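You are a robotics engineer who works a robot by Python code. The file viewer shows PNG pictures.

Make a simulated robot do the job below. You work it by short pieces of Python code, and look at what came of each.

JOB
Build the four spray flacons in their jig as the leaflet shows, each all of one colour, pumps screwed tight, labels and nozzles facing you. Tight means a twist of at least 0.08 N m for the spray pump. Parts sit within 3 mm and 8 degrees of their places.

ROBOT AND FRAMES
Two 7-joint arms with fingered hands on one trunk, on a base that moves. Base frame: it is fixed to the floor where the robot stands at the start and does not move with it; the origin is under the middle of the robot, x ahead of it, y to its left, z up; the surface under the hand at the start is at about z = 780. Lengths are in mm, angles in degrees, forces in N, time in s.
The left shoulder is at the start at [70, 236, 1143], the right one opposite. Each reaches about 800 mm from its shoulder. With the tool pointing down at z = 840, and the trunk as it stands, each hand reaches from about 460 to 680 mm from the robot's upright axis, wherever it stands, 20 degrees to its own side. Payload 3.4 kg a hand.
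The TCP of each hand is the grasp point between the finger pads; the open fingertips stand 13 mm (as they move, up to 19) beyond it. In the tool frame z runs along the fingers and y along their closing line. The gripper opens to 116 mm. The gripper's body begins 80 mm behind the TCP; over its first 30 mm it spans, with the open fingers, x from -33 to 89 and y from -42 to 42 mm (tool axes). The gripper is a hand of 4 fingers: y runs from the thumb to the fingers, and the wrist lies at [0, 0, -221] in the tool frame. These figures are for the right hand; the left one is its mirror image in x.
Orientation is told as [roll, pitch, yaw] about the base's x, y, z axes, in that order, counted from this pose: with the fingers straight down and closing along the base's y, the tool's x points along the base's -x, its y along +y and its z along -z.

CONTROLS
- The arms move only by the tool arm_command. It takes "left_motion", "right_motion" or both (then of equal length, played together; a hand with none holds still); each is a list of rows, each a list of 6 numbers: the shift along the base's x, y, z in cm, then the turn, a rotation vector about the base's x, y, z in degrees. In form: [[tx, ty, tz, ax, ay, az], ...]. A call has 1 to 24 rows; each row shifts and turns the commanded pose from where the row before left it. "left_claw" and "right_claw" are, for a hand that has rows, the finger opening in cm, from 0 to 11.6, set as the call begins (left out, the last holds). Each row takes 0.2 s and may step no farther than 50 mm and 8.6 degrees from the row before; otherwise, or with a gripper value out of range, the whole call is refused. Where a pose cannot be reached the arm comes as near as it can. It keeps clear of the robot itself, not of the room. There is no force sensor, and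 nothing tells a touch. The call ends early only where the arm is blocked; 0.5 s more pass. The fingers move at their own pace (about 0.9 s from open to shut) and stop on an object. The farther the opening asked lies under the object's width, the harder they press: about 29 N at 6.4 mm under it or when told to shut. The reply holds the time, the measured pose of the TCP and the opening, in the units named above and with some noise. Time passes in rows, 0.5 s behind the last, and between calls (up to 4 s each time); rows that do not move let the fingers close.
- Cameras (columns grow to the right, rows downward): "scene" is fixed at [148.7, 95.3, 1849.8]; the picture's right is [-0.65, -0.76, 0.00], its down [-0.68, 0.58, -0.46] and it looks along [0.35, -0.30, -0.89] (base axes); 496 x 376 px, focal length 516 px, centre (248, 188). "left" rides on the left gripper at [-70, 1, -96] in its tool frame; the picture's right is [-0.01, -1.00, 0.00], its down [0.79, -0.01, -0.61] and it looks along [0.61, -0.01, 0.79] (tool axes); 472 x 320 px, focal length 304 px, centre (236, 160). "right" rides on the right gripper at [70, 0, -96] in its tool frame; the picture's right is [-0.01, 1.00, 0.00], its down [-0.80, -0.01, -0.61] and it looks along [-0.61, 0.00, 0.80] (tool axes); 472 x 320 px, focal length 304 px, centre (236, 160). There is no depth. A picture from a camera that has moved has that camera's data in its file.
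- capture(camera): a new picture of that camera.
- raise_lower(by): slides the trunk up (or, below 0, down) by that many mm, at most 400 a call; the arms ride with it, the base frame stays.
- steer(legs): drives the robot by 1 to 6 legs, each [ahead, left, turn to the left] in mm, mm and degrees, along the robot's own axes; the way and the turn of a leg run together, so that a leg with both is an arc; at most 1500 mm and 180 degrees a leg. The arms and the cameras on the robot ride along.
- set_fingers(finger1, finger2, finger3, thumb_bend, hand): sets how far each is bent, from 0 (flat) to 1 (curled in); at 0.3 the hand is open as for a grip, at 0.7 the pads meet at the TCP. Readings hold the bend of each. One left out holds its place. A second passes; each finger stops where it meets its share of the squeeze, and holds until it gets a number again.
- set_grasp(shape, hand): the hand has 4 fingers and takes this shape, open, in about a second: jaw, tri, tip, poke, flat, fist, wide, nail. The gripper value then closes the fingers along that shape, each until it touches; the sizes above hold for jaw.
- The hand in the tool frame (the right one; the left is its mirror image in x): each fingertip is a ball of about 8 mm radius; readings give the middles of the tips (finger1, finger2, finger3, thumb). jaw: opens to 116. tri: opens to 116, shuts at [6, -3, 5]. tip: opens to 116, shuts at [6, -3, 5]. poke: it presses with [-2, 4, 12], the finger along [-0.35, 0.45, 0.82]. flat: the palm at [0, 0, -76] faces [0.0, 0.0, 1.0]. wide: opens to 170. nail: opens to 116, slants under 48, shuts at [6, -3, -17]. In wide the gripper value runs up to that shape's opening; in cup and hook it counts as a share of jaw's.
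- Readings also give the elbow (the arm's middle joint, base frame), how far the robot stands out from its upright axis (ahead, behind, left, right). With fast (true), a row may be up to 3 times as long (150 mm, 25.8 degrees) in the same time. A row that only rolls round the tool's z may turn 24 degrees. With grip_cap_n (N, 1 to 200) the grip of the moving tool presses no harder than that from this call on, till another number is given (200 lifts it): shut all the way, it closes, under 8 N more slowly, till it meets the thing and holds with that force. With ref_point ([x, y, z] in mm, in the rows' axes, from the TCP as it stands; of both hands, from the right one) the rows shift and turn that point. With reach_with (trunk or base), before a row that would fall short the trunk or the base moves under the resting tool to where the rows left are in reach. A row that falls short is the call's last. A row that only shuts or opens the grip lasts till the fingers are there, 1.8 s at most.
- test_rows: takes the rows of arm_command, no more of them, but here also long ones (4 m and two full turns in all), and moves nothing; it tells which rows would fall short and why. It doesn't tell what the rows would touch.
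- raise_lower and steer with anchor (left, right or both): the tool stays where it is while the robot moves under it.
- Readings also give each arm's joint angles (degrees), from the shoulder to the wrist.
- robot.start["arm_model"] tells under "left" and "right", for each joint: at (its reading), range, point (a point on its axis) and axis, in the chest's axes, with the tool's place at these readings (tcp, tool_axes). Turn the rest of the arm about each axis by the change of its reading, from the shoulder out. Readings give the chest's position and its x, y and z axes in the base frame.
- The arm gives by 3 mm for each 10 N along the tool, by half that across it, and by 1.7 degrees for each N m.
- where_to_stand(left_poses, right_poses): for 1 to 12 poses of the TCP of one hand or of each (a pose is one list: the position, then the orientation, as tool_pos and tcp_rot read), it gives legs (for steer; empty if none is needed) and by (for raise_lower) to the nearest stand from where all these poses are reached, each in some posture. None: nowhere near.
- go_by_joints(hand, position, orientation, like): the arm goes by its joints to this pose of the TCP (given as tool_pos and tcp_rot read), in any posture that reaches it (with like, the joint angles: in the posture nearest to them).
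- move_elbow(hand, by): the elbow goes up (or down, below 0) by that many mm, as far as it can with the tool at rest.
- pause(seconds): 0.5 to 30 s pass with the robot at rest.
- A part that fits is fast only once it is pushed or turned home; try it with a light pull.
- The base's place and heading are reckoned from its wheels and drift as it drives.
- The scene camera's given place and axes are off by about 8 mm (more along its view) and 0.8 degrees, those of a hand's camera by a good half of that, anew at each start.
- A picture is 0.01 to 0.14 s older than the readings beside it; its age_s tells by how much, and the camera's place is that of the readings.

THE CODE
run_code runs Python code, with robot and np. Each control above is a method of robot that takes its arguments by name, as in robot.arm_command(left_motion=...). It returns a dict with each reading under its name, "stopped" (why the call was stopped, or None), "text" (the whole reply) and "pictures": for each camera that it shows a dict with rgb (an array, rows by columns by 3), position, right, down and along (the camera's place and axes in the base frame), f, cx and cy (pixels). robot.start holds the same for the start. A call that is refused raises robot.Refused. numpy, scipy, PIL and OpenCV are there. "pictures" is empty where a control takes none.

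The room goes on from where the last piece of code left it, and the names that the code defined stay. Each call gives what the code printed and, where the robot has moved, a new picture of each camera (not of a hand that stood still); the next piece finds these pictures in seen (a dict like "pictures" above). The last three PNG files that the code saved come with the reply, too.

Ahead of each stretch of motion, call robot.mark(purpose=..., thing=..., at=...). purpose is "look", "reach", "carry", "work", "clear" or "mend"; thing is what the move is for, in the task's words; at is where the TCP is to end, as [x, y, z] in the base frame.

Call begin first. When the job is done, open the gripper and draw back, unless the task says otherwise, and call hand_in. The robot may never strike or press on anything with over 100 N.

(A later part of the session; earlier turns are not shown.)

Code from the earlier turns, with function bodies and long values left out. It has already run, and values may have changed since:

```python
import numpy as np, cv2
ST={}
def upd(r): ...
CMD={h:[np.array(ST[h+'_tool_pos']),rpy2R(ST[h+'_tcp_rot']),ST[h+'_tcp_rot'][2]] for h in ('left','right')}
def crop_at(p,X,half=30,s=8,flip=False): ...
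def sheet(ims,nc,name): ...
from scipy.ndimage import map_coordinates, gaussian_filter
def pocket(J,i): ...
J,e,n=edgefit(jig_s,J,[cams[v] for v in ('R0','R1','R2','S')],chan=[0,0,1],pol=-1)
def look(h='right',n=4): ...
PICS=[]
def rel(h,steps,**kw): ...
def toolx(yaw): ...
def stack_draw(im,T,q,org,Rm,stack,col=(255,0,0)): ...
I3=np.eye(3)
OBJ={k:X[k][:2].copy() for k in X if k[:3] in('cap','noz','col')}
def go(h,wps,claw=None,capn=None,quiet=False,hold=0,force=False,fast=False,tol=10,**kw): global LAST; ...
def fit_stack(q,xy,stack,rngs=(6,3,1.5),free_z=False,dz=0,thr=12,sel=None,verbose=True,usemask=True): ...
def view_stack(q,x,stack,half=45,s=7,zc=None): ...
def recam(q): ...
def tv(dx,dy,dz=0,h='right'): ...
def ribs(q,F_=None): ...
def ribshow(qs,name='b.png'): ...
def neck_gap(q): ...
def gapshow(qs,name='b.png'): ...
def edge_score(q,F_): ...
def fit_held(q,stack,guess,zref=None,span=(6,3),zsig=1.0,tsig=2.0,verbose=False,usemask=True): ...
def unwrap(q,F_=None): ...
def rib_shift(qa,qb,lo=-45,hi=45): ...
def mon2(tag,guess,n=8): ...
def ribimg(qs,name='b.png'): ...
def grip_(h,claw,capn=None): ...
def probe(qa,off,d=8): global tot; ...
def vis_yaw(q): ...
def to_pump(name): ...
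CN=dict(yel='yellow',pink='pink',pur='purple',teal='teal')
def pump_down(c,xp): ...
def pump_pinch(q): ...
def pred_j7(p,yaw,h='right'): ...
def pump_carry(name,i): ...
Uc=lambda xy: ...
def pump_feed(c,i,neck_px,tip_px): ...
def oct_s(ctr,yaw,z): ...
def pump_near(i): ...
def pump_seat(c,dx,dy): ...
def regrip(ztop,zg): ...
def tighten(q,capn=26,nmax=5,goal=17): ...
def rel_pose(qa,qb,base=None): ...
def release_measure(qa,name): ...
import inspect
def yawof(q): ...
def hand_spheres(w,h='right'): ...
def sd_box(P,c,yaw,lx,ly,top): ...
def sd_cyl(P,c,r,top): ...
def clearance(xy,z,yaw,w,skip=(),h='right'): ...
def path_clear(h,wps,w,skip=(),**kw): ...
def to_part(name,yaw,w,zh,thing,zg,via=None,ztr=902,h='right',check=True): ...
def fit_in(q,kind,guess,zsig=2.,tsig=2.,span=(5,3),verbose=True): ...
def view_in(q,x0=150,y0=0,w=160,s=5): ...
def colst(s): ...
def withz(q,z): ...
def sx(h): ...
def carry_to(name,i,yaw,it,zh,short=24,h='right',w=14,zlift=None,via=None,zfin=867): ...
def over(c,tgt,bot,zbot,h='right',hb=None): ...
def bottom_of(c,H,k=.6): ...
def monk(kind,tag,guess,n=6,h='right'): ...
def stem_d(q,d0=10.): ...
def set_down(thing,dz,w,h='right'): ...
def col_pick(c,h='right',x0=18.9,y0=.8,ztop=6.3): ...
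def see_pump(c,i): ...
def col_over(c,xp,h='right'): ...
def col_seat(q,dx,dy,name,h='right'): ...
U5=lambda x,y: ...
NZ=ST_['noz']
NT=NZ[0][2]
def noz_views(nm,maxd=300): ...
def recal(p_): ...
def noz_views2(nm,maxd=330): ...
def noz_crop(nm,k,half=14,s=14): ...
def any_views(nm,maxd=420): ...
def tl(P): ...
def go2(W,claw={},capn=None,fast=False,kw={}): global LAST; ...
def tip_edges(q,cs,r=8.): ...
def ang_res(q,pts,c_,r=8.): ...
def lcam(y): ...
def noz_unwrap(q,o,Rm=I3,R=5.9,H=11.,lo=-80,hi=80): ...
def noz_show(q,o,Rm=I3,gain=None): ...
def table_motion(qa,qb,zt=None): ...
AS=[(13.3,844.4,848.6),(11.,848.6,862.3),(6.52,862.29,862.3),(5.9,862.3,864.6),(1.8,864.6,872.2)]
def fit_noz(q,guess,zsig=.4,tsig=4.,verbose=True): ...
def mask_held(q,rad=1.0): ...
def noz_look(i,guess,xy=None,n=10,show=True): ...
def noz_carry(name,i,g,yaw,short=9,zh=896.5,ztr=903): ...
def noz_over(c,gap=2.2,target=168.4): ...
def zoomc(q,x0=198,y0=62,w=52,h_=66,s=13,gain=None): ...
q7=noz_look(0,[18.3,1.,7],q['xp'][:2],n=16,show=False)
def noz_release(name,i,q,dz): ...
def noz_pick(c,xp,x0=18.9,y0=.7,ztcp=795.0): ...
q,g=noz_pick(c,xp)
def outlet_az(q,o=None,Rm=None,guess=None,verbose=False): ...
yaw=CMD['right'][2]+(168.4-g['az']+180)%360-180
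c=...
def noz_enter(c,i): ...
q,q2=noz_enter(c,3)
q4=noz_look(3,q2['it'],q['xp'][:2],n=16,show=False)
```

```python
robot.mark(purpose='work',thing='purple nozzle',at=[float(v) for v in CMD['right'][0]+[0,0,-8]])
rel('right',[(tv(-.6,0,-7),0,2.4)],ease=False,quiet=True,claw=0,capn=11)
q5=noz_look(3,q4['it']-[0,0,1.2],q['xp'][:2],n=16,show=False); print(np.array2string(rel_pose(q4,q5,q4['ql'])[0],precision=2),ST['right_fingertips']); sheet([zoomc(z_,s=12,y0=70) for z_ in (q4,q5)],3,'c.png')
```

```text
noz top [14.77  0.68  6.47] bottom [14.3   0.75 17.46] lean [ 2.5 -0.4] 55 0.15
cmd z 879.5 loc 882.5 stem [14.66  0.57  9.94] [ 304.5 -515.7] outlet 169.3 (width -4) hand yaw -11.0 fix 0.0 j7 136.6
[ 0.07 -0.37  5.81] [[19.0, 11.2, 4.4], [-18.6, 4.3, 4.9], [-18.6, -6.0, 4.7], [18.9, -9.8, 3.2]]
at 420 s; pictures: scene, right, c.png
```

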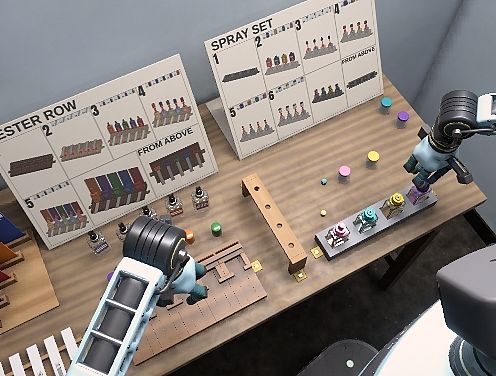

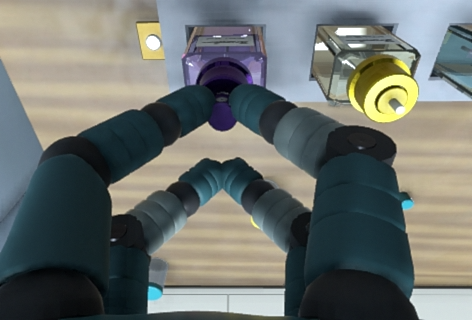

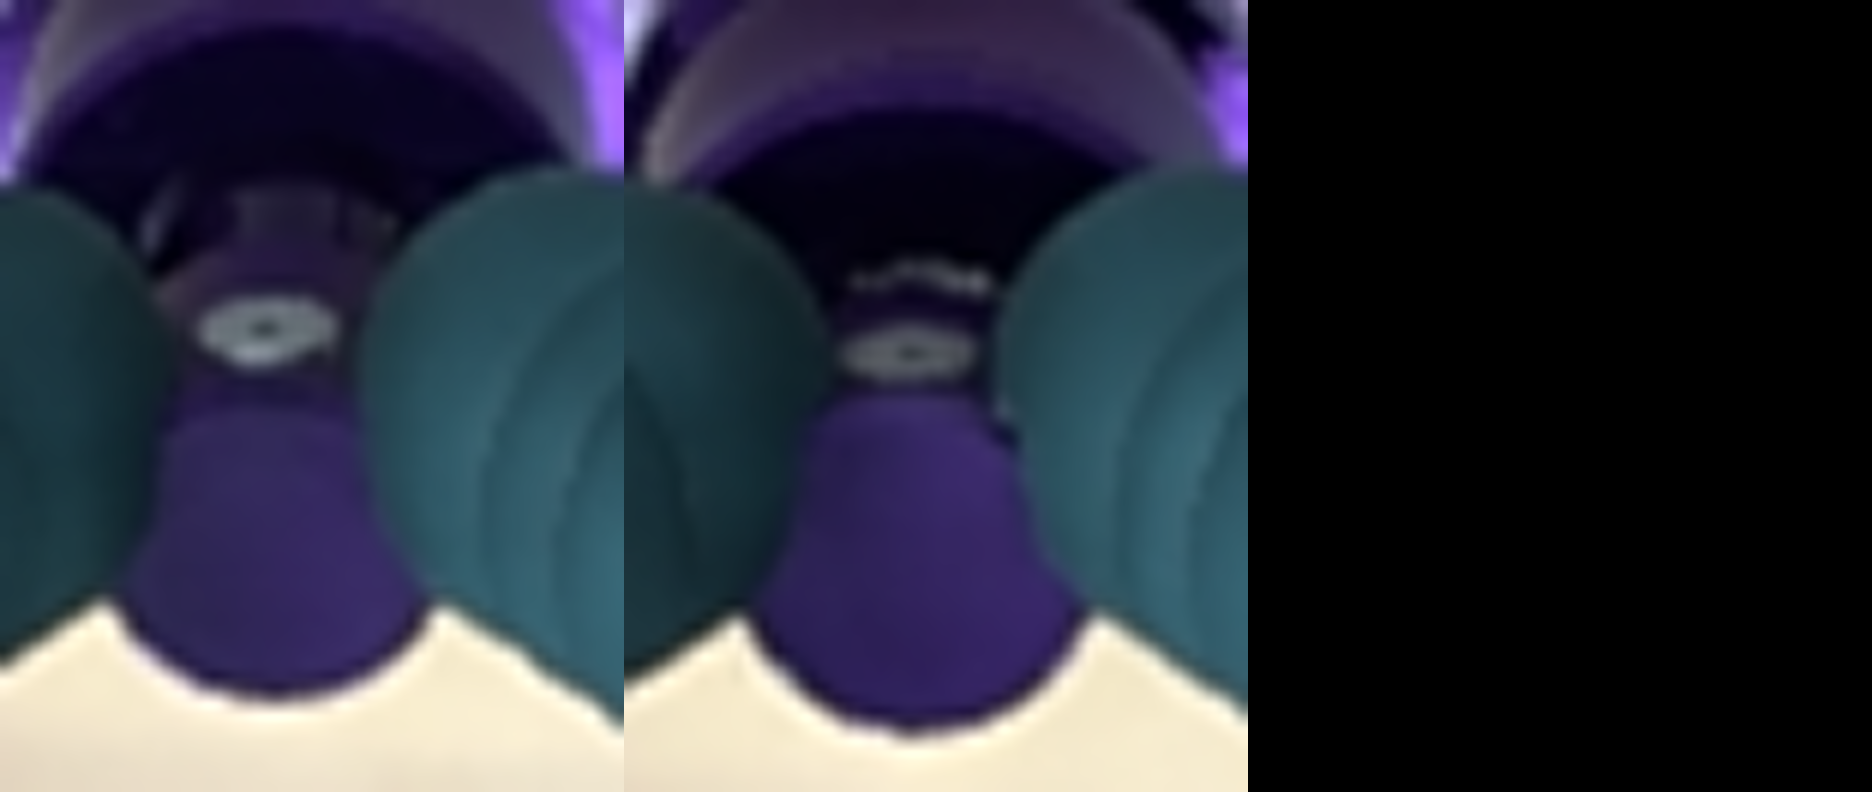

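```python
def noz_pull(i,q5,extra=2.):
    xy=q5['xp'][:2]
    if extra:
        rel('right',[(tv(0,0,-extra),0,2.5)],ease=False,quiet=True); q6=noz_look(i,q5['it']-[0,0,.6],xy,n=16,show=False); print(np.array2string(rel_pose(q5,q6,q5['ql'])[0],precision=2))
    else: q6=q5
    load=q6['ql']['t'][2]-CMD['right'][0][2]
    rel('right',[(tv(0,0,load+2+3.5),0,4)],ease=False,quiet=True,claw=0,capn=9)
    q7=noz_look(i,q6['it']+[0,0,1.8],xy,n=16,show=False); print(np.array2string(rel_pose(q6,q7,q6['ql'])[0],precision=2)); return q6,q7
q6,q7=noz_pull(3,q5,1.8); sheet([zoomc(z_,s=12,y0=70) for z_ in (q5,q6,q7)],3,'c.png')
```

```text
noz top [13.41  0.97  5.85] bottom [12.12  0.22 16.74] lean [6.7 3.9] 53 0.11
cmd z 877.7 loc 880.8 stem [14.22  0.83  7.94] [ 305.2 -515.6] outlet 173.9 (width -3) hand yaw -11.0 fix 0.0 j7 136.7
[-0.1  -0.1   1.46]
noz top [13.88  0.29  7.65] bottom [13.83  0.47 18.64] lean [ 0.3 -0.9] 55 0.05
cmd z 886.3 loc 887.1 stem [15.46  0.72 14.54] [ 304.7 -515.9] outlet 169.6 (width -3) hand yaw -11.0 fix 0.0 j7 136.6
[-1.6  -0.65 -4.66]
at 422 s; pictures: scene, right, c.png
```

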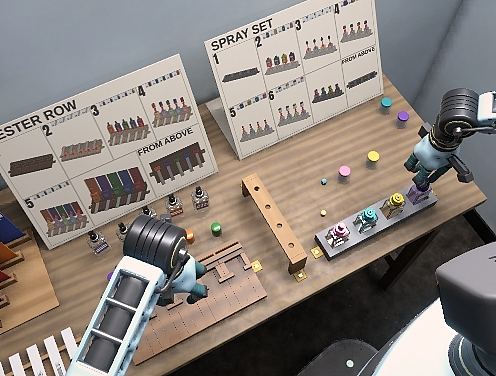

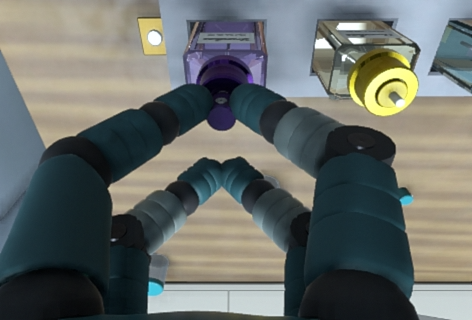

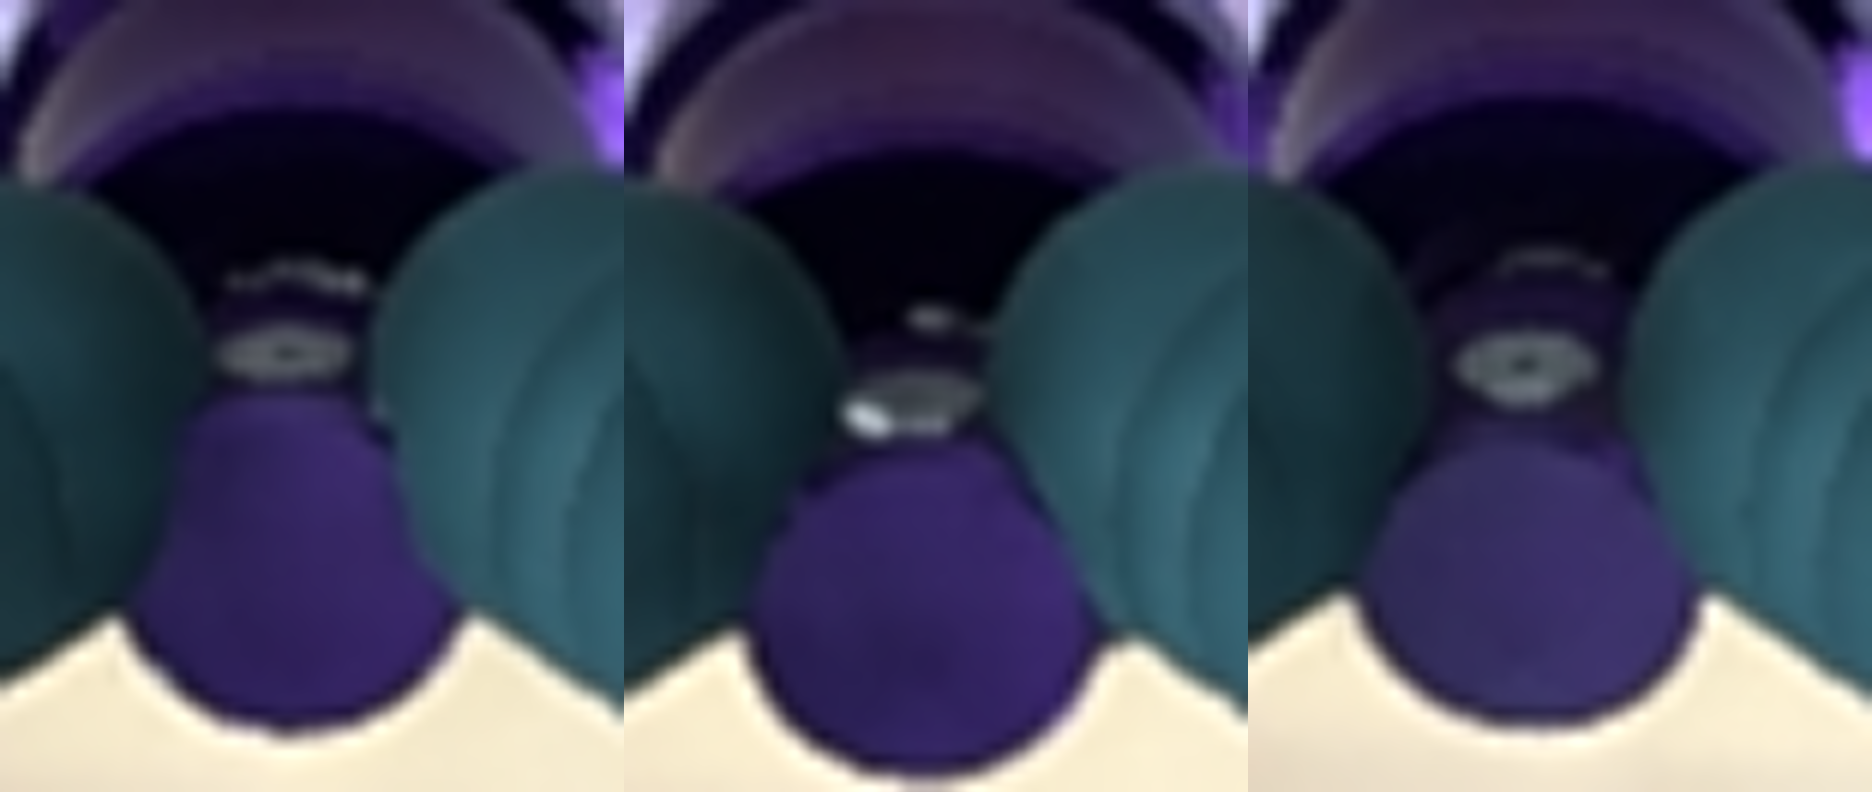

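```python
r,im0=noz_release('pur',3,q7,-3.4); sheet([im0],1,'b.png')
rp=[p_ for p_ in PICS if 'ql' in p_ and abs(p_['t'][1]+307)<4 and p_['t'][2]<888 and p_['tips'][0][1]>16][-1]
def seat_view(r):
    im,T=crop_at(r,r['t']+r['Rt']@[18,0,10],30,11); return np.clip(im*(235/np.percentile(im,92)),0,255).astype(np.uint8)
sheet([zoomc(z_,s=11,y0=60,h_=72) for z_ in (rp,r)],2,'c.png')
print([(y,min(clearance(OBJ['noz_yel']-18.8*toolx(y),795,y,w_,('noz_yel',)) for w_ in (20,6,-5)),round(pred_j7([*(pocket(J,2)-18.8*toolx(y-77.5)),890],y-77.5))) for y in (44,48,52,56,60,66)])
```

```text
released [ 303.  -515.2] [ 302.6 -515.2] outlet (np.float64(168.24956753271937), np.float64(-3.3000000000000003))
[(44, (np.float64(3.5691819423928024), 'jig'), 171), (48, (np.float64(2.4218898465575993), 'jig'), 168), (52, (np.float64(1.439580469825442), 'jig'), 164), (56, (np.float64(0.6216162988955425), 'jig'), 160), (60, (np.float64(-0.0366527243925141), 'jig'), 156), (66, (np.float64(-0.7436625238838452), 'jig'), 150)]
at 424 s; pictures: scene, right, b.png, c.png
```

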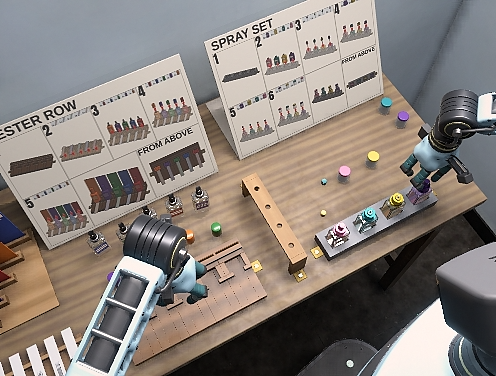

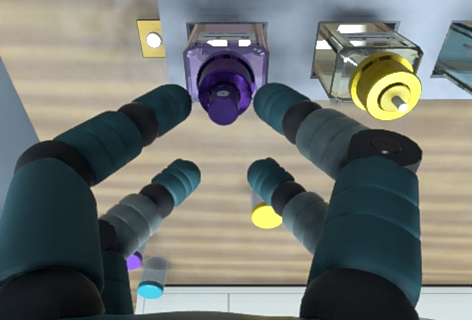

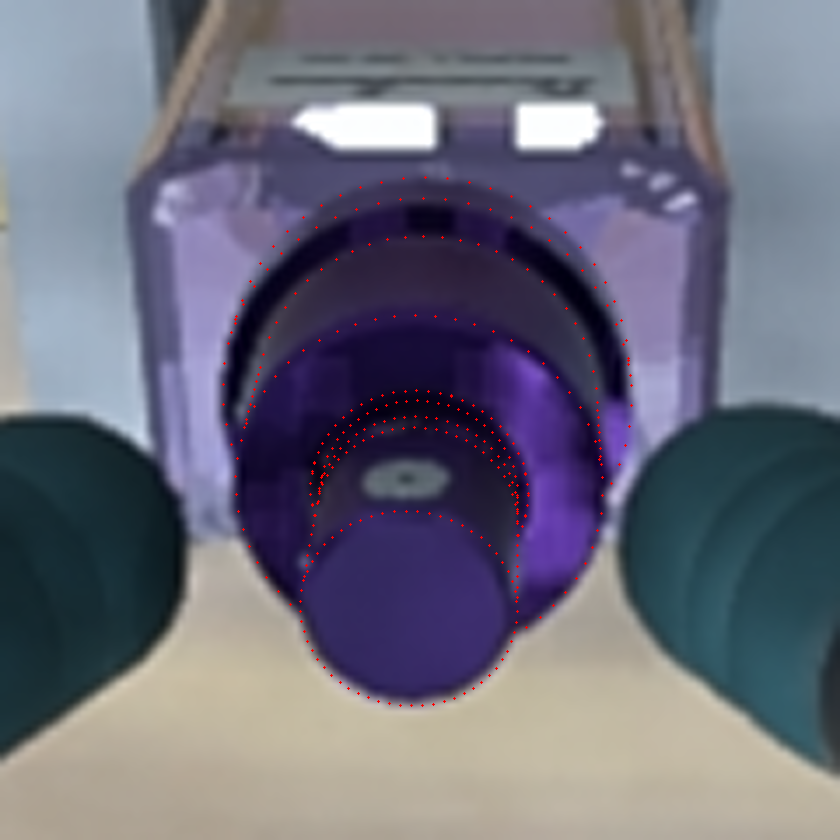

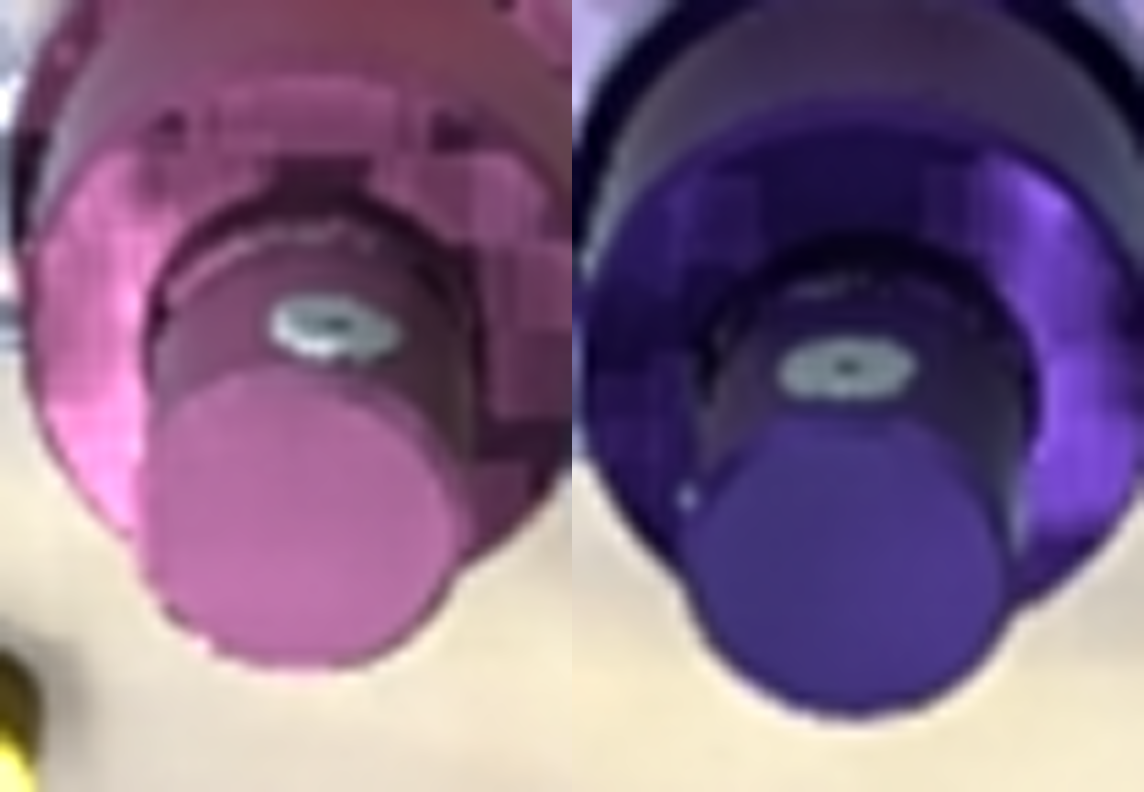

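```python
c,xp=to_part('noz_yel',55,20,826,'yellow nozzle',795.,ztr=908); az=outlet_az(c,np.r_[xp[:2],NT],I3); print(az); sheet([noz_show(c,np.r_[xp[:2],NT])],1,'b.png')
```

```text
clear (np.float64(1.8), 'p3', array([ 320., -522.,  887.,  -11.]))
[425.1, -317.2, 827.5] [ 423.8 -318.1  826. ] [44.3, 42.7, -61.2, 109.0, -122.0, 95.1, 91.4] [233.6, -555.5, 1037.1]
fit [ 413.77 -331.47    0.  ] 73 0.15 in tool [20.01 -0.85 41.76]
(np.float64(-121.90997912731856), np.float64(-3.1))
at 426 s; pictures: scene, right, a.png, b.png
```

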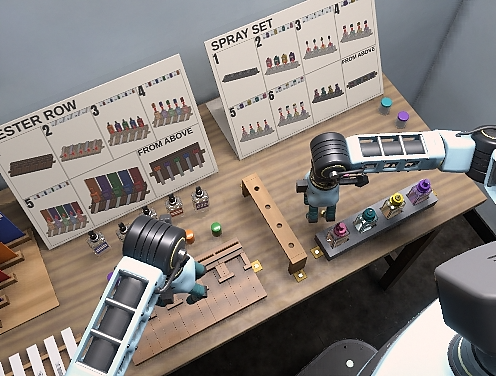

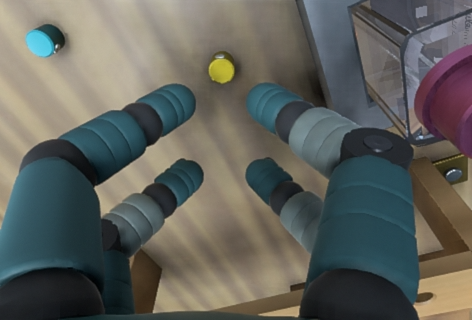

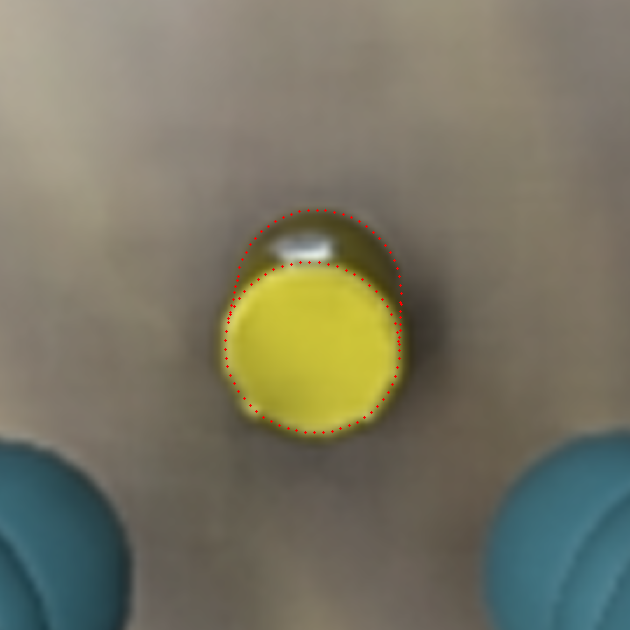

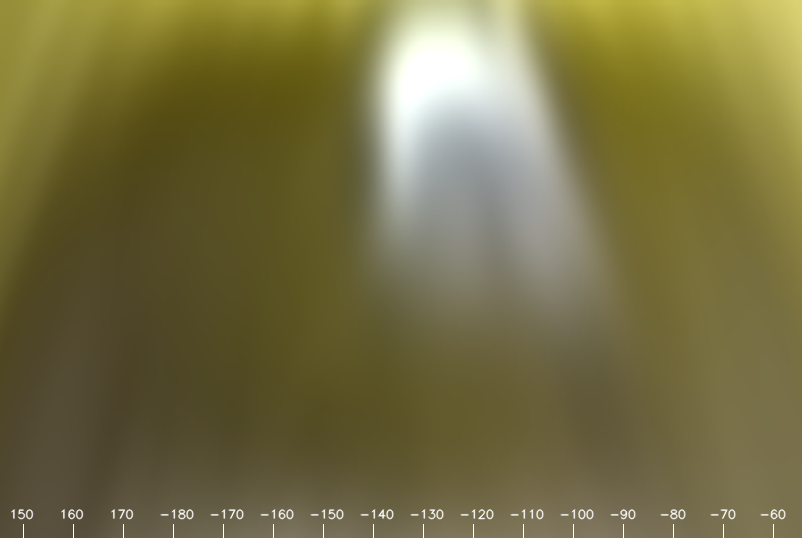

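```python
def noz_pick(c,xp,x0=19.25,y0=.6,ztcp=795.0):
    zt=(c['t'][2]+ST['right_tool_pos'][2]+CMD['right'][0][2])/3; cz=withz(c,zt); x=fit_stack(cz,xp[:2],NZ,rngs=(2,1.2),thr=5,verbose=False)
    it=cz['Rt'].T@(np.r_[x[:2],NT]-cz['t']); dz=ztcp-zt
    rel('right',[(tv(it[0]-x0+.8*np.sign(x0),it[1]-y0,-6),0,10),(tv(0,0,dz+12),0,13),(tv(0,0,-6),0,6)],rad=3,quiet=True,claw=17,ease=False)
    for k in range(3):
        q=look(n=10); zt=(q['t'][2]+ST['right_tool_pos'][2]+2*CMD['right'][0][2])/4; it=fit_in(q,'noz',[x0,y0,zt-NT-1.1],zsig=.15,tsig=.3,span=(4,3)); print('z',ST['right_tool_pos'][2],q['t'][2],CMD['right'][0][2])
        e=it-[x0,y0,8.5]
        if k<2 and (abs(e[0])>.7+.2*k or abs(e[1])>1.1 or abs(e[2])>1.4): rel('right',[(tv(e[0]*.85,e[1]*.85,-e[2]*.7),0,5)],quiet=True); print('trim',e)
        else: break
    grip_('right',0,7); upd(robot.arm_command(right_motion=[[0.]*6])); print(ST['right_fingertips'])
    g=look(n=12); fit_noz(g,[it[0],y0+.3,8.5]); g['az']=outlet_az(g)[0]; print('outlet',g['az']); return q,g
q,g=noz_pick(c,xp); sheet([view_in(z_,x0=170,y0=45,w=105,s=8)[0] for z_ in (q,g)],2,'c.png')
yaw=CMD['right'][2]+(168.4-g['az']+180)%360-180; print('place yaw',yaw)
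if abs(g['it'][0]-19)<2.3 and np.abs(g['bot'][:2]-g['it'][:2]).max()<1 and -29<yaw<0: c=noz_carry('noz_yel',2,g,round(yaw),ztr=905)
```

```text
in tool [19.13 -0.51  7.72] lean [ 0.2 -0.1] world [ 412.7 -332.4  786.7] 71 0.13
z 794.1 794.3701066283239 794.1469986402154
trim [-0.1 -1.1 -0.8]
in tool [19.32 -0.21  7.92] lean [ 0.2 -0.1] world [ 412.8 -332.3  786.4] 72 0.14
z 793.9 794.2950162090006 794.6906398968194
[[18.5, 11.8, 5.0], [-19.2, 5.8, 4.1], [-18.6, -6.6, 2.7], [18.9, -11.2, 4.4]]
noz top [18.79  0.15  8.45] bottom [18.82 -0.24 19.44] lean [-0.2  2. ] 63 0.11
outlet -113.42914503945131
place yaw -23.170854960548695
clear (np.float64(6.3), 'jig', array([ 425., -321.,  796.,   55.]))
[342.4, -456.5, 896.4] [ 342.3 -457.1  896.5] [25.3, 83.5, -37.6, 133.0, -102.8, 85.0, 160.1] [[19.1, 11.0, 4.7], [-19.2, 5.8, 4.1], [-18.7, -4.8, 3.2], [18.9, -11.2, 4.4]]
noz top [18.84  0.31  8.39] bottom [18.96  0.09 19.39] lean [-0.6  1.1] 57 0.13
cmd z 896.5 loc 895.1 stem [25.82 -1.07 23.62] [ 318.3 -446.8] outlet 170.1 (width -4) hand yaw -23.0 fix 0.0 j7 160.1
at 432 s; pictures: scene, right, c.png, a.png, b.png
```

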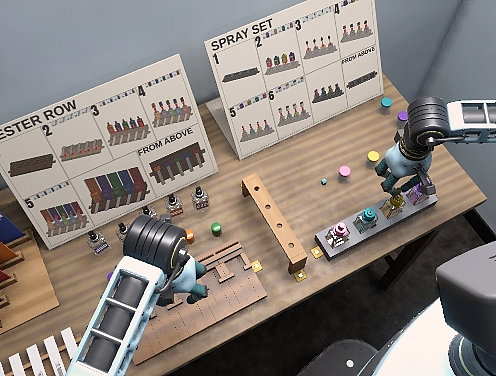

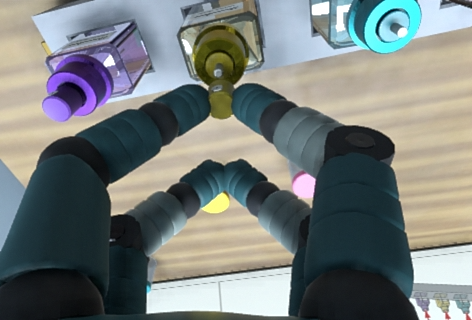

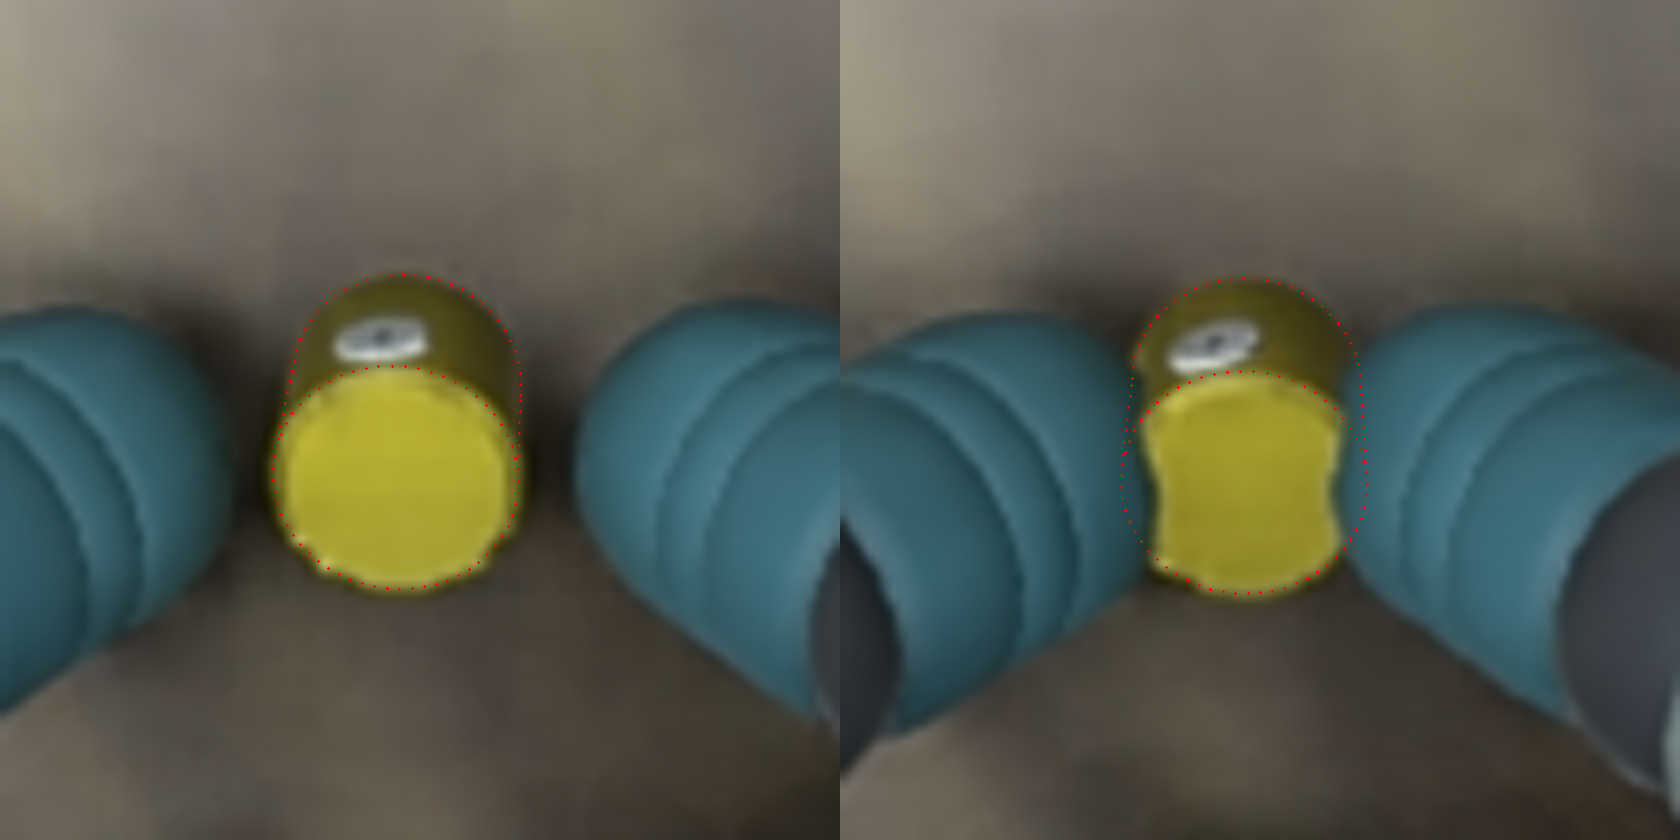

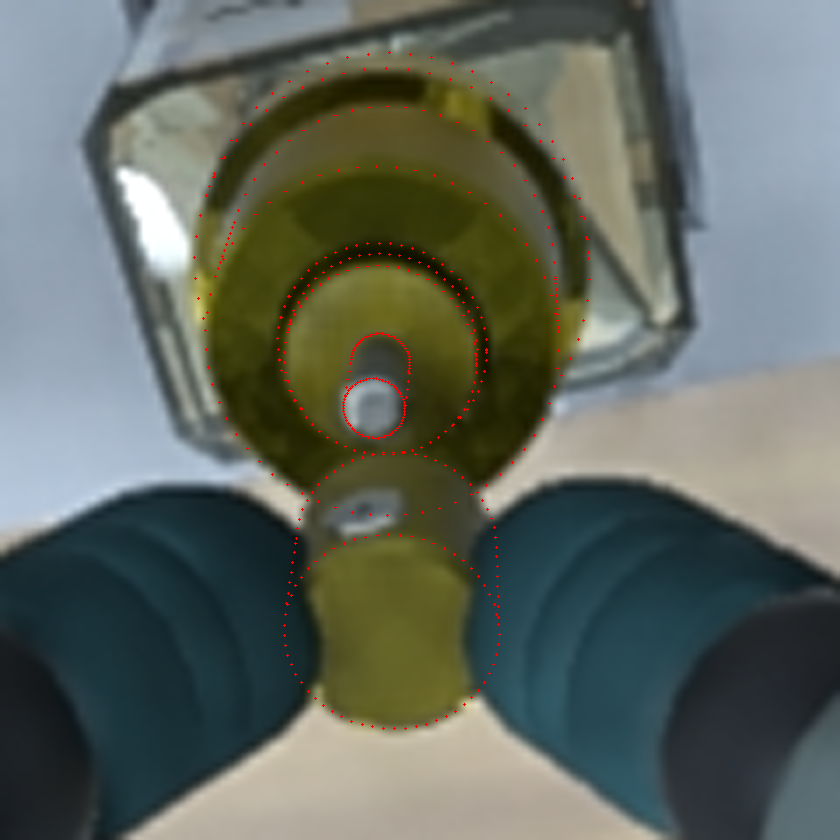

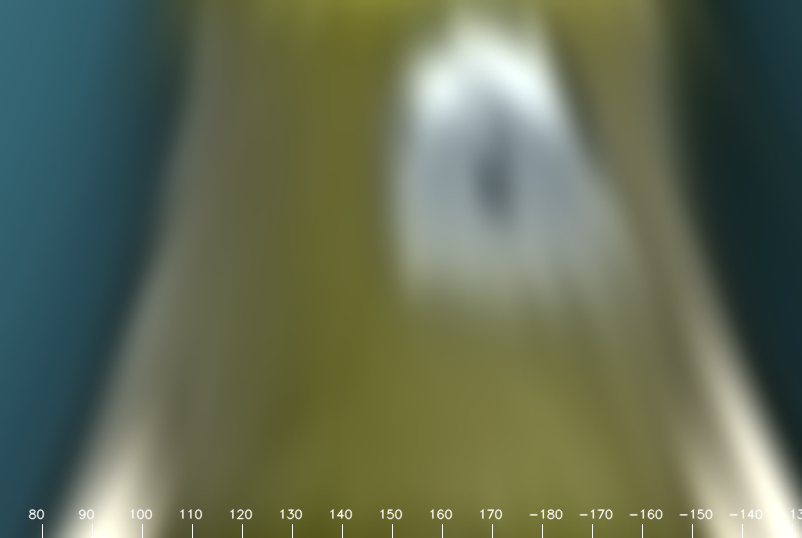

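```python
q,q2=noz_enter(c,2); sheet([zoomc(z_,s=12,y0=62) for z_ in (c,q,q2)],3,'c.png')
```

```text
move [ 6.9 -1.2  4.2] turn -1.7496428840976535
noz top [18.86  0.27  8.34] bottom [18.88  0.15 19.33] lean [-0.1  0.6] 61 0.13
cmd z 894.5 loc 894.1 stem [18.36  0.62 22.25] [ 317.8 -446.8] outlet 168.5 (width -4) hand yaw -24.7 fix 0.0 j7 162.7
noz top [18.91  0.24  7.47] bottom [18.72 -0.12 18.46] lean [1.  1.9] 60 0.12
cmd z 888.3 loc 889.9 stem [18.51 -0.1  17.71] [ 317.7 -446.7] outlet 168.2 (width -4) hand yaw -24.7 fix 0.0 j7 162.8
gap [-0.5  0.5  2.9] sank [0.03 0.66 4.28]
at 434 s; pictures: scene, right, c.png
```

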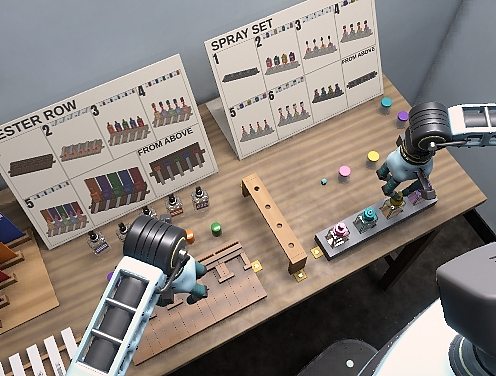

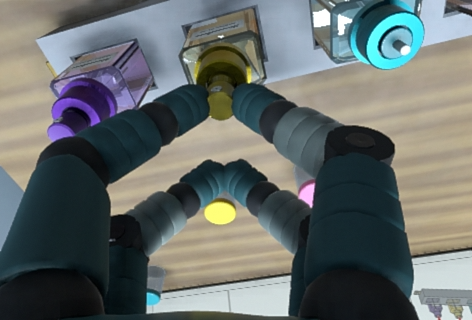

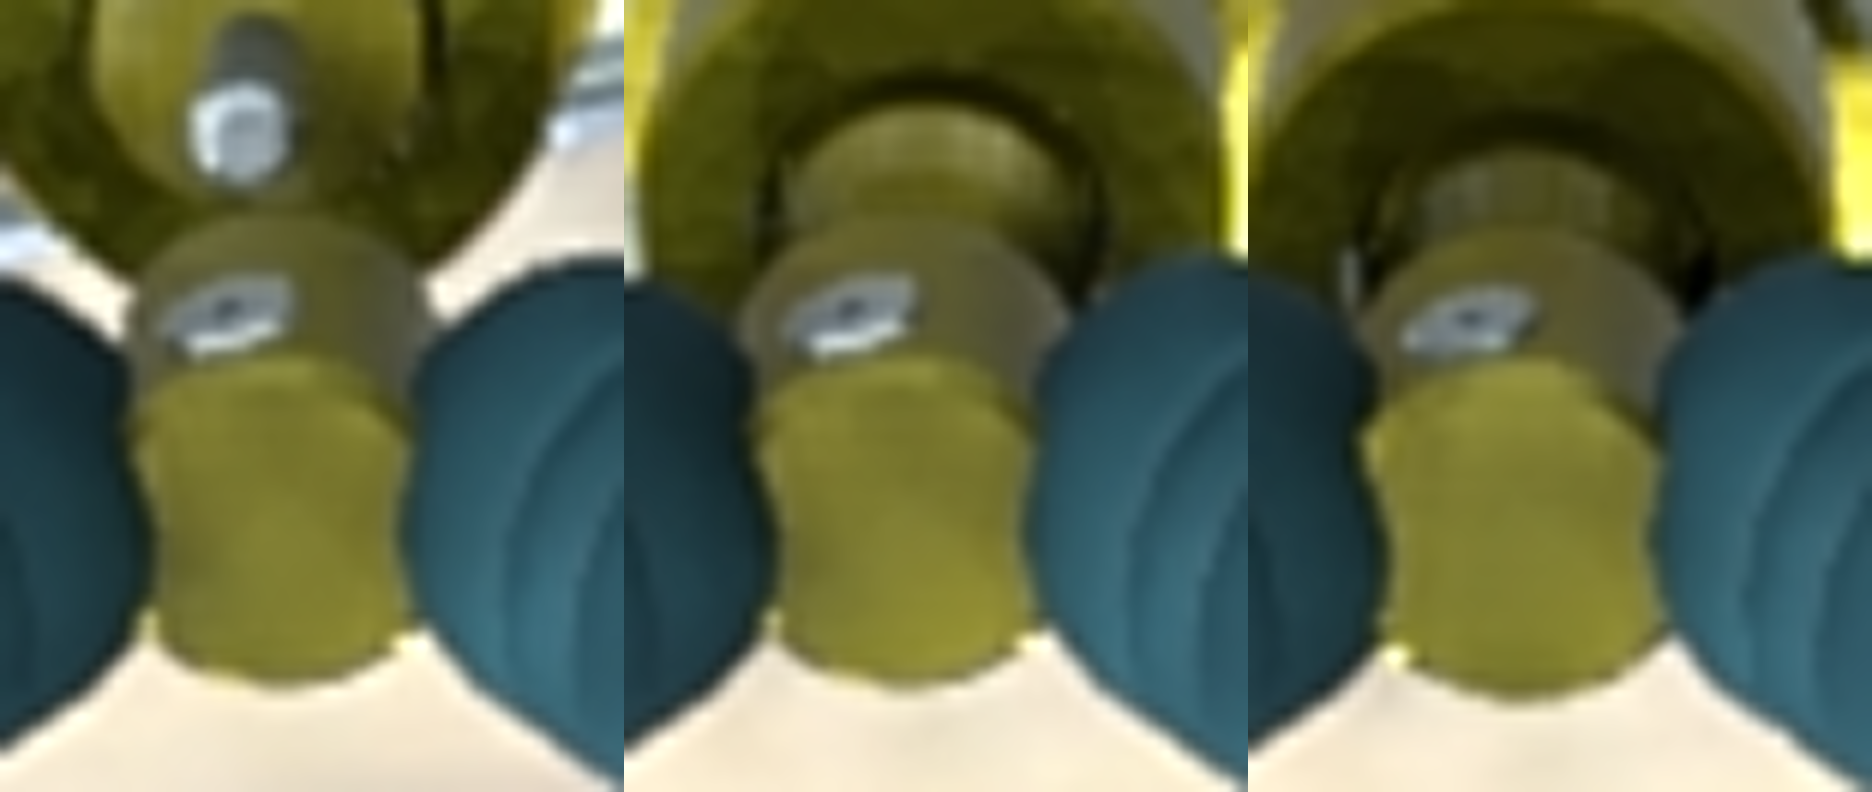

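```python
def noz_press(name,i,q2,y0=62):
    robot.mark(purpose='work',thing=CN[name]+' nozzle',at=[float(v) for v in CMD['right'][0]+[0,0,-10]])
    e=q2['stem']-q2['it']
    rel('right',[(tv(e[0],e[1],-3),0,2)],ease=False,quiet=True)
    q4=noz_look(i,q2['it'],q2['xp'][:2],n=10,show=False); s=rel_pose(q2,q4,q2['ql'])[0]; print(np.array2string(s,precision=2))
    if q2['ql']['t'][2]-q4['ql']['t'][2]<1.5 and s[2]<1.6 or np.abs(q4['bot'][:2]-q4['it'][:2]).max()>1.5:
        sheet([zoomc(z_,s=12,y0=y0) for z_ in (q2,q4)],3,'c.png'); raise RuntimeError('not sliding')
    rel('right',[(tv(0,0,878.3-CMD['right'][0][2]),0,2.5)],ease=False,quiet=True,claw=0,capn=13)
    q5=noz_look(i,q4['it']-[0,0,1.7],q2['xp'][:2],n=16,show=False)
    q6,q7=noz_pull(i,q5,0); sheet([zoomc(z_,s=12,y0=y0) for z_ in (q4,q5,q7)],3,'c.png'); return q7
q7=noz_press('yel',2,q2)
```

```text
noz top [18.55 -0.06  7.39] bottom [18.93 -0.43 18.37] lean [-2.   1.9] 62 0.14
cmd z 885.3 loc 888.5 stem [18.92 -0.44 15.19] [ 317.9 -445.9] outlet 167.4 (width -4) hand yaw -24.7 fix 0.0 j7 162.6
[-0.53  0.24  2.23]
noz top [18.87 -0.41  5.67] bottom [18.82 -0.43 16.67] lean [0.2 0.1] 59 0.11
cmd z 878.3 loc 884.1 stem [18.81 -0.71  9.98] [ 317.8 -445.2] outlet 168.7 (width -4) hand yaw -24.7 fix 0.0 j7 162.5
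noz top [19.09  0.39  7.45] bottom [19.16  0.01 18.44] lean [-0.3  2. ] 62 0.11
cmd z 889.6 loc 889.1 stem [21.8   0.23 17.41] [ 315.7 -445. ] outlet 169.3 (width -3) hand yaw -24.7 fix 0.0 j7 162.8
[-0.35 -0.05 -6.81]
at 437 s; pictures: scene, c.png
```

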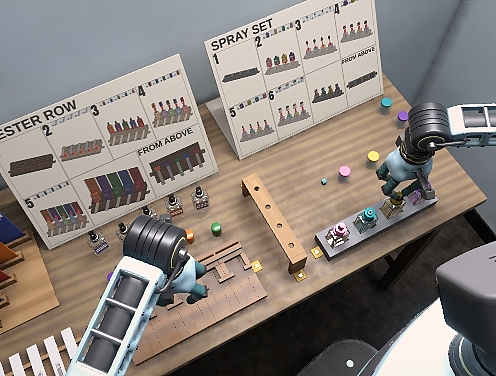

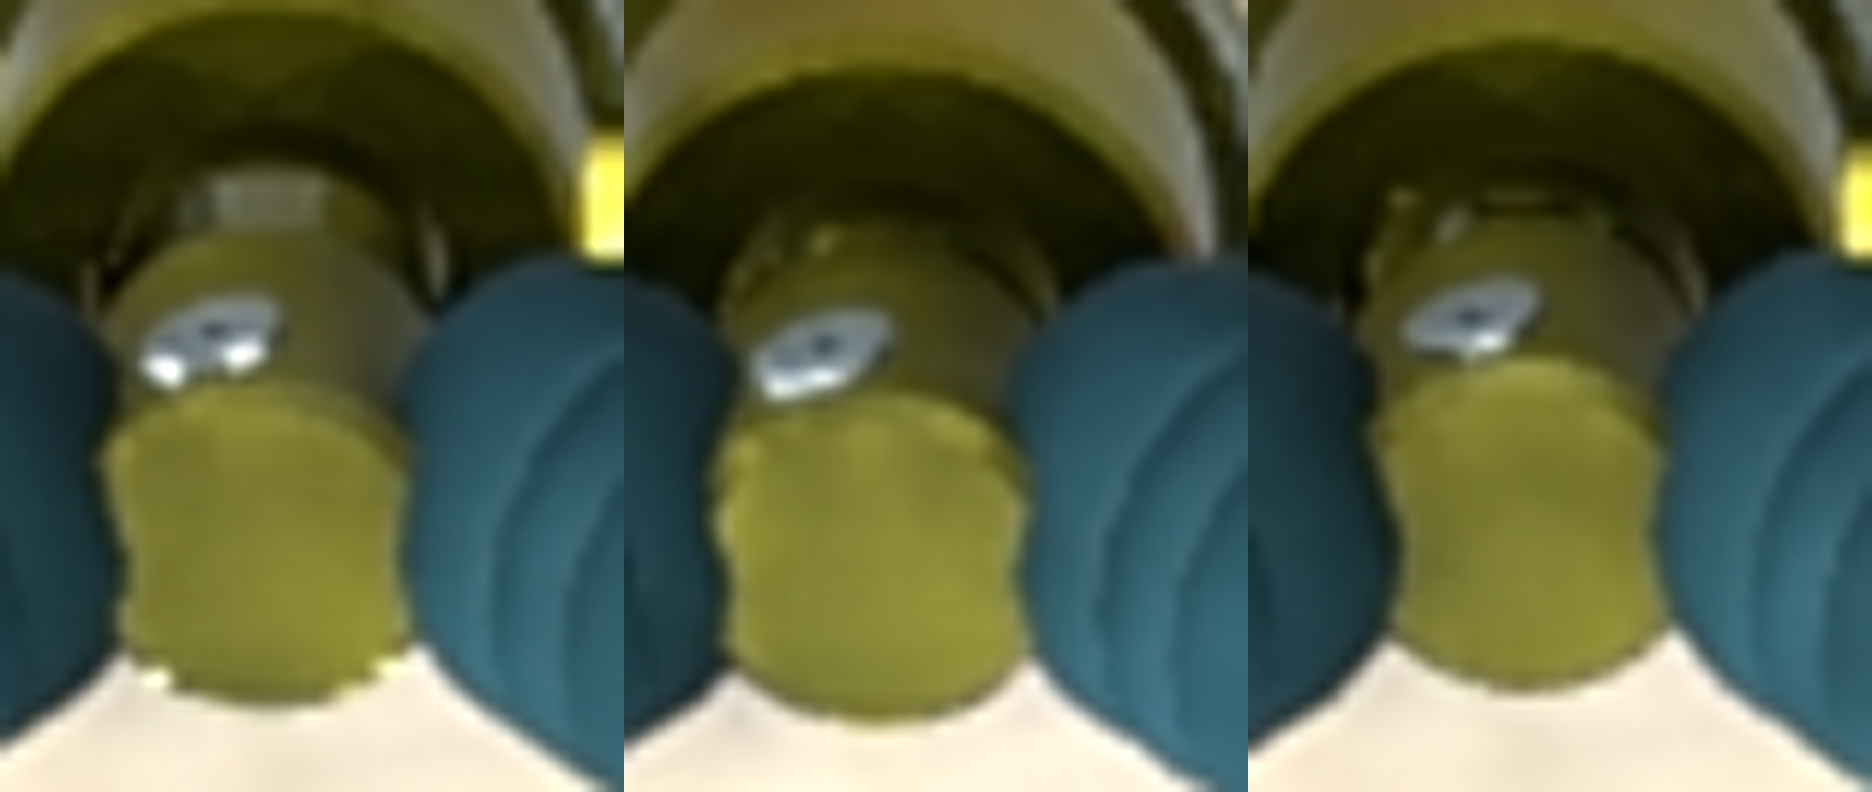

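```python
r,im0=noz_release('yel',2,q7,-4.4); sheet([im0],1,'b.png')
XF=-17.1
print([(y,min(clearance(OBJ['noz_teal']+19*toolx(y),795,y,w_,('noz_teal',)) for w_ in (20,6,-5)),round(pred_j7([*(OBJ['noz_teal']+19*toolx(y)),795],y)),round(pred_j7([*(pocket(J,1)+19*toolx(y+56.5)),890],y+56.5))) for y in (248,256,264)])
cy=PICS[[k for k,p_ in enumerate(PICS) if abs(p_['t'][2]-827)<3 and abs(p_['t'][1]+317)<4][-1]]
x=fit_stack(cy,OBJ['noz_teal'],NZ,rngs=(5,2,1.2),thr=6,usemask=False); sheet([noz_show(cy,np.r_[x[:2],NT])],1,'c.png')
for k in (160,166):
    im,q_,x_,T=noz_crop('noz_teal',k); print(x_,outlet_az(q_,np.r_[x_[:2],NT],I3))
```

```text
released [ 315.5 -445.6] [ 315.4 -445.5] outlet (np.float64(110.86048700301325), np.float64(-4.1000000000000005))
[(248, (np.float64(26.370190411387483), 'cap_pink'), -118, -150), (256, (np.float64(25.4396512637464), 'cap_pink'), -126, -158), (264, (np.float64(23.54647845279304), 'cap_pink'), -133, -166)]
fit [ 472.11 -388.74    0.  ] 74 0.13 in tool [ 33.51 -81.48  41.88]
[ 471.  -390.2    0. ] (np.float64(108.07840326563326), np.float64(-3.7))
[ 473.1 -389.1    0. ] (np.float64(-91.53563797004381), np.float64(-3.3000000000000003))
at 439 s; pictures: scene, right, b.png, c.png
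```

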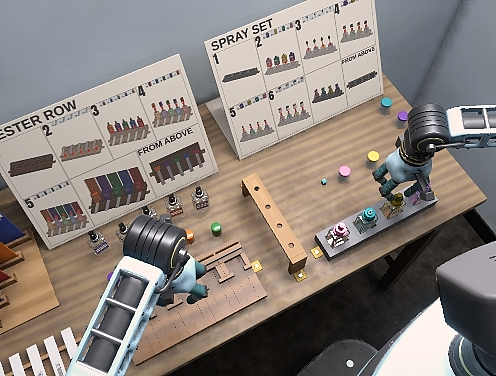

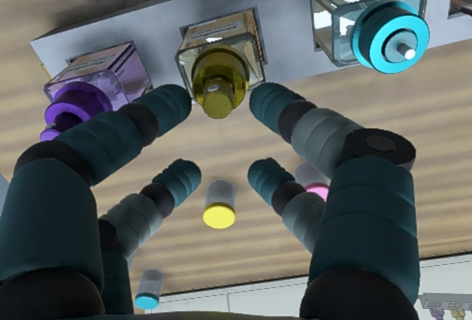

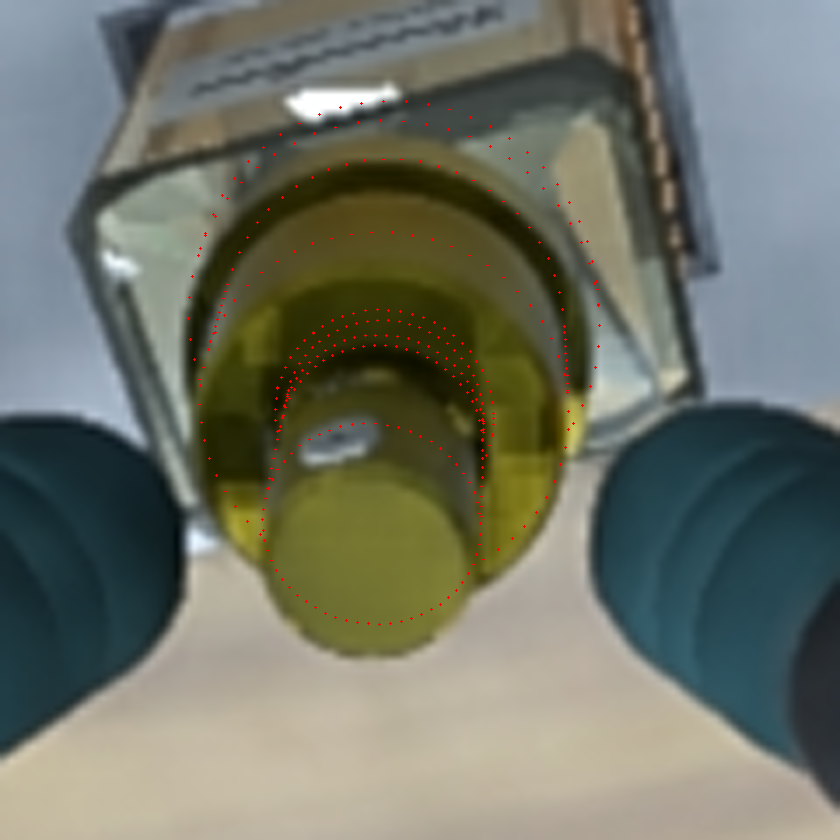

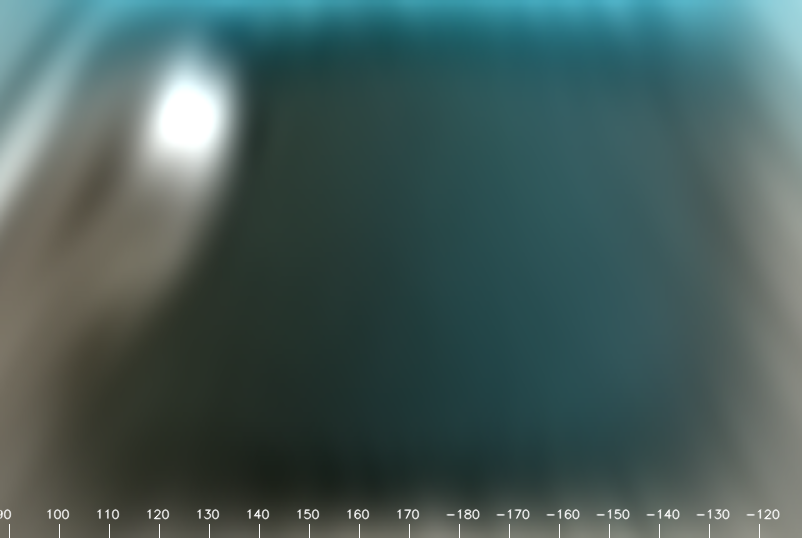

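```python
FS=AS[:4]+[(5.9,866.2,877.2)]
def check_noz(r,xy):
    qz=withz(r['ql'],(r['ql']['t'][2]+r['t'][2])/2); xp=fit_stack(qz,xy,FS,rngs=(3,1.5,1.2),thr=6,verbose=False); xn=fit_stack(qz,xp[:2],FS[4:],rngs=(2,1.2),thr=5,verbose=False)
    print(xp[:2],xn[:2],'outlet',outlet_az(qz,np.r_[xn[:2],877.2],I3)); im,T=view_in(r,x0=165,y0=25,w=120,s=6); stack_draw(im,T,qz,xp,I3,FS); return im
sheet([check_noz(r,np.array([317.8,-446.]))],1,'b.png')
yaw=254; tg=OBJ['noz_teal']+[.5,1]-XF*toolx(yaw); p=CMD['right'][0]
robot.mark(purpose='reach',thing='teal nozzle',at=[*map(float,tg),795.])
wp=[(p[0],p[1],910,CMD['right'][2],25),(tg[0],tg[1],885,240,45),(tg[0],tg[1],822,yaw,30)]
pc=path_clear('right',wp,22,('noz_teal',),astep=22,rad=12); print(pc)
if pc[0]>.5:
    go('right',wp,fast=True,astep=22,rad=12,claw=22,quiet=True); print(ST['right_tool_pos'],ST['right_joint angles'])
    c=look(n=10); xp=fit_stack(c,OBJ['noz_teal'],NZ,rngs=(5,3,1.5),thr=6); print(outlet_az(c,np.r_[xp[:2],NT],I3)); sheet([view_stack(c,xp,NZ)],1,'a.png'); sheet([noz_show(c,np.r_[xp[:2],NT])],1,'c.png')
```

```text
[ 317.5 -446.9] [ 317.5 -447. ] outlet (np.float64(169.27933292153864), np.float64(-3.6))
(np.float64(4.1), 'p2', array([ 336., -456.,  889.,  -25.]))
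[475.9, -372.6, 822.1] [53.9, 47.4, -68.3, 97.3, -114.4, 86.8, -117.8]
fit [ 472.4 -390.2    0. ] 74 0.24 in tool [-18.02   1.73  36.48]
(np.float64(118.23159760765202), np.float64(-3.6))
at 443 s; pictures: scene, right, b.png, a.png, c.png
```

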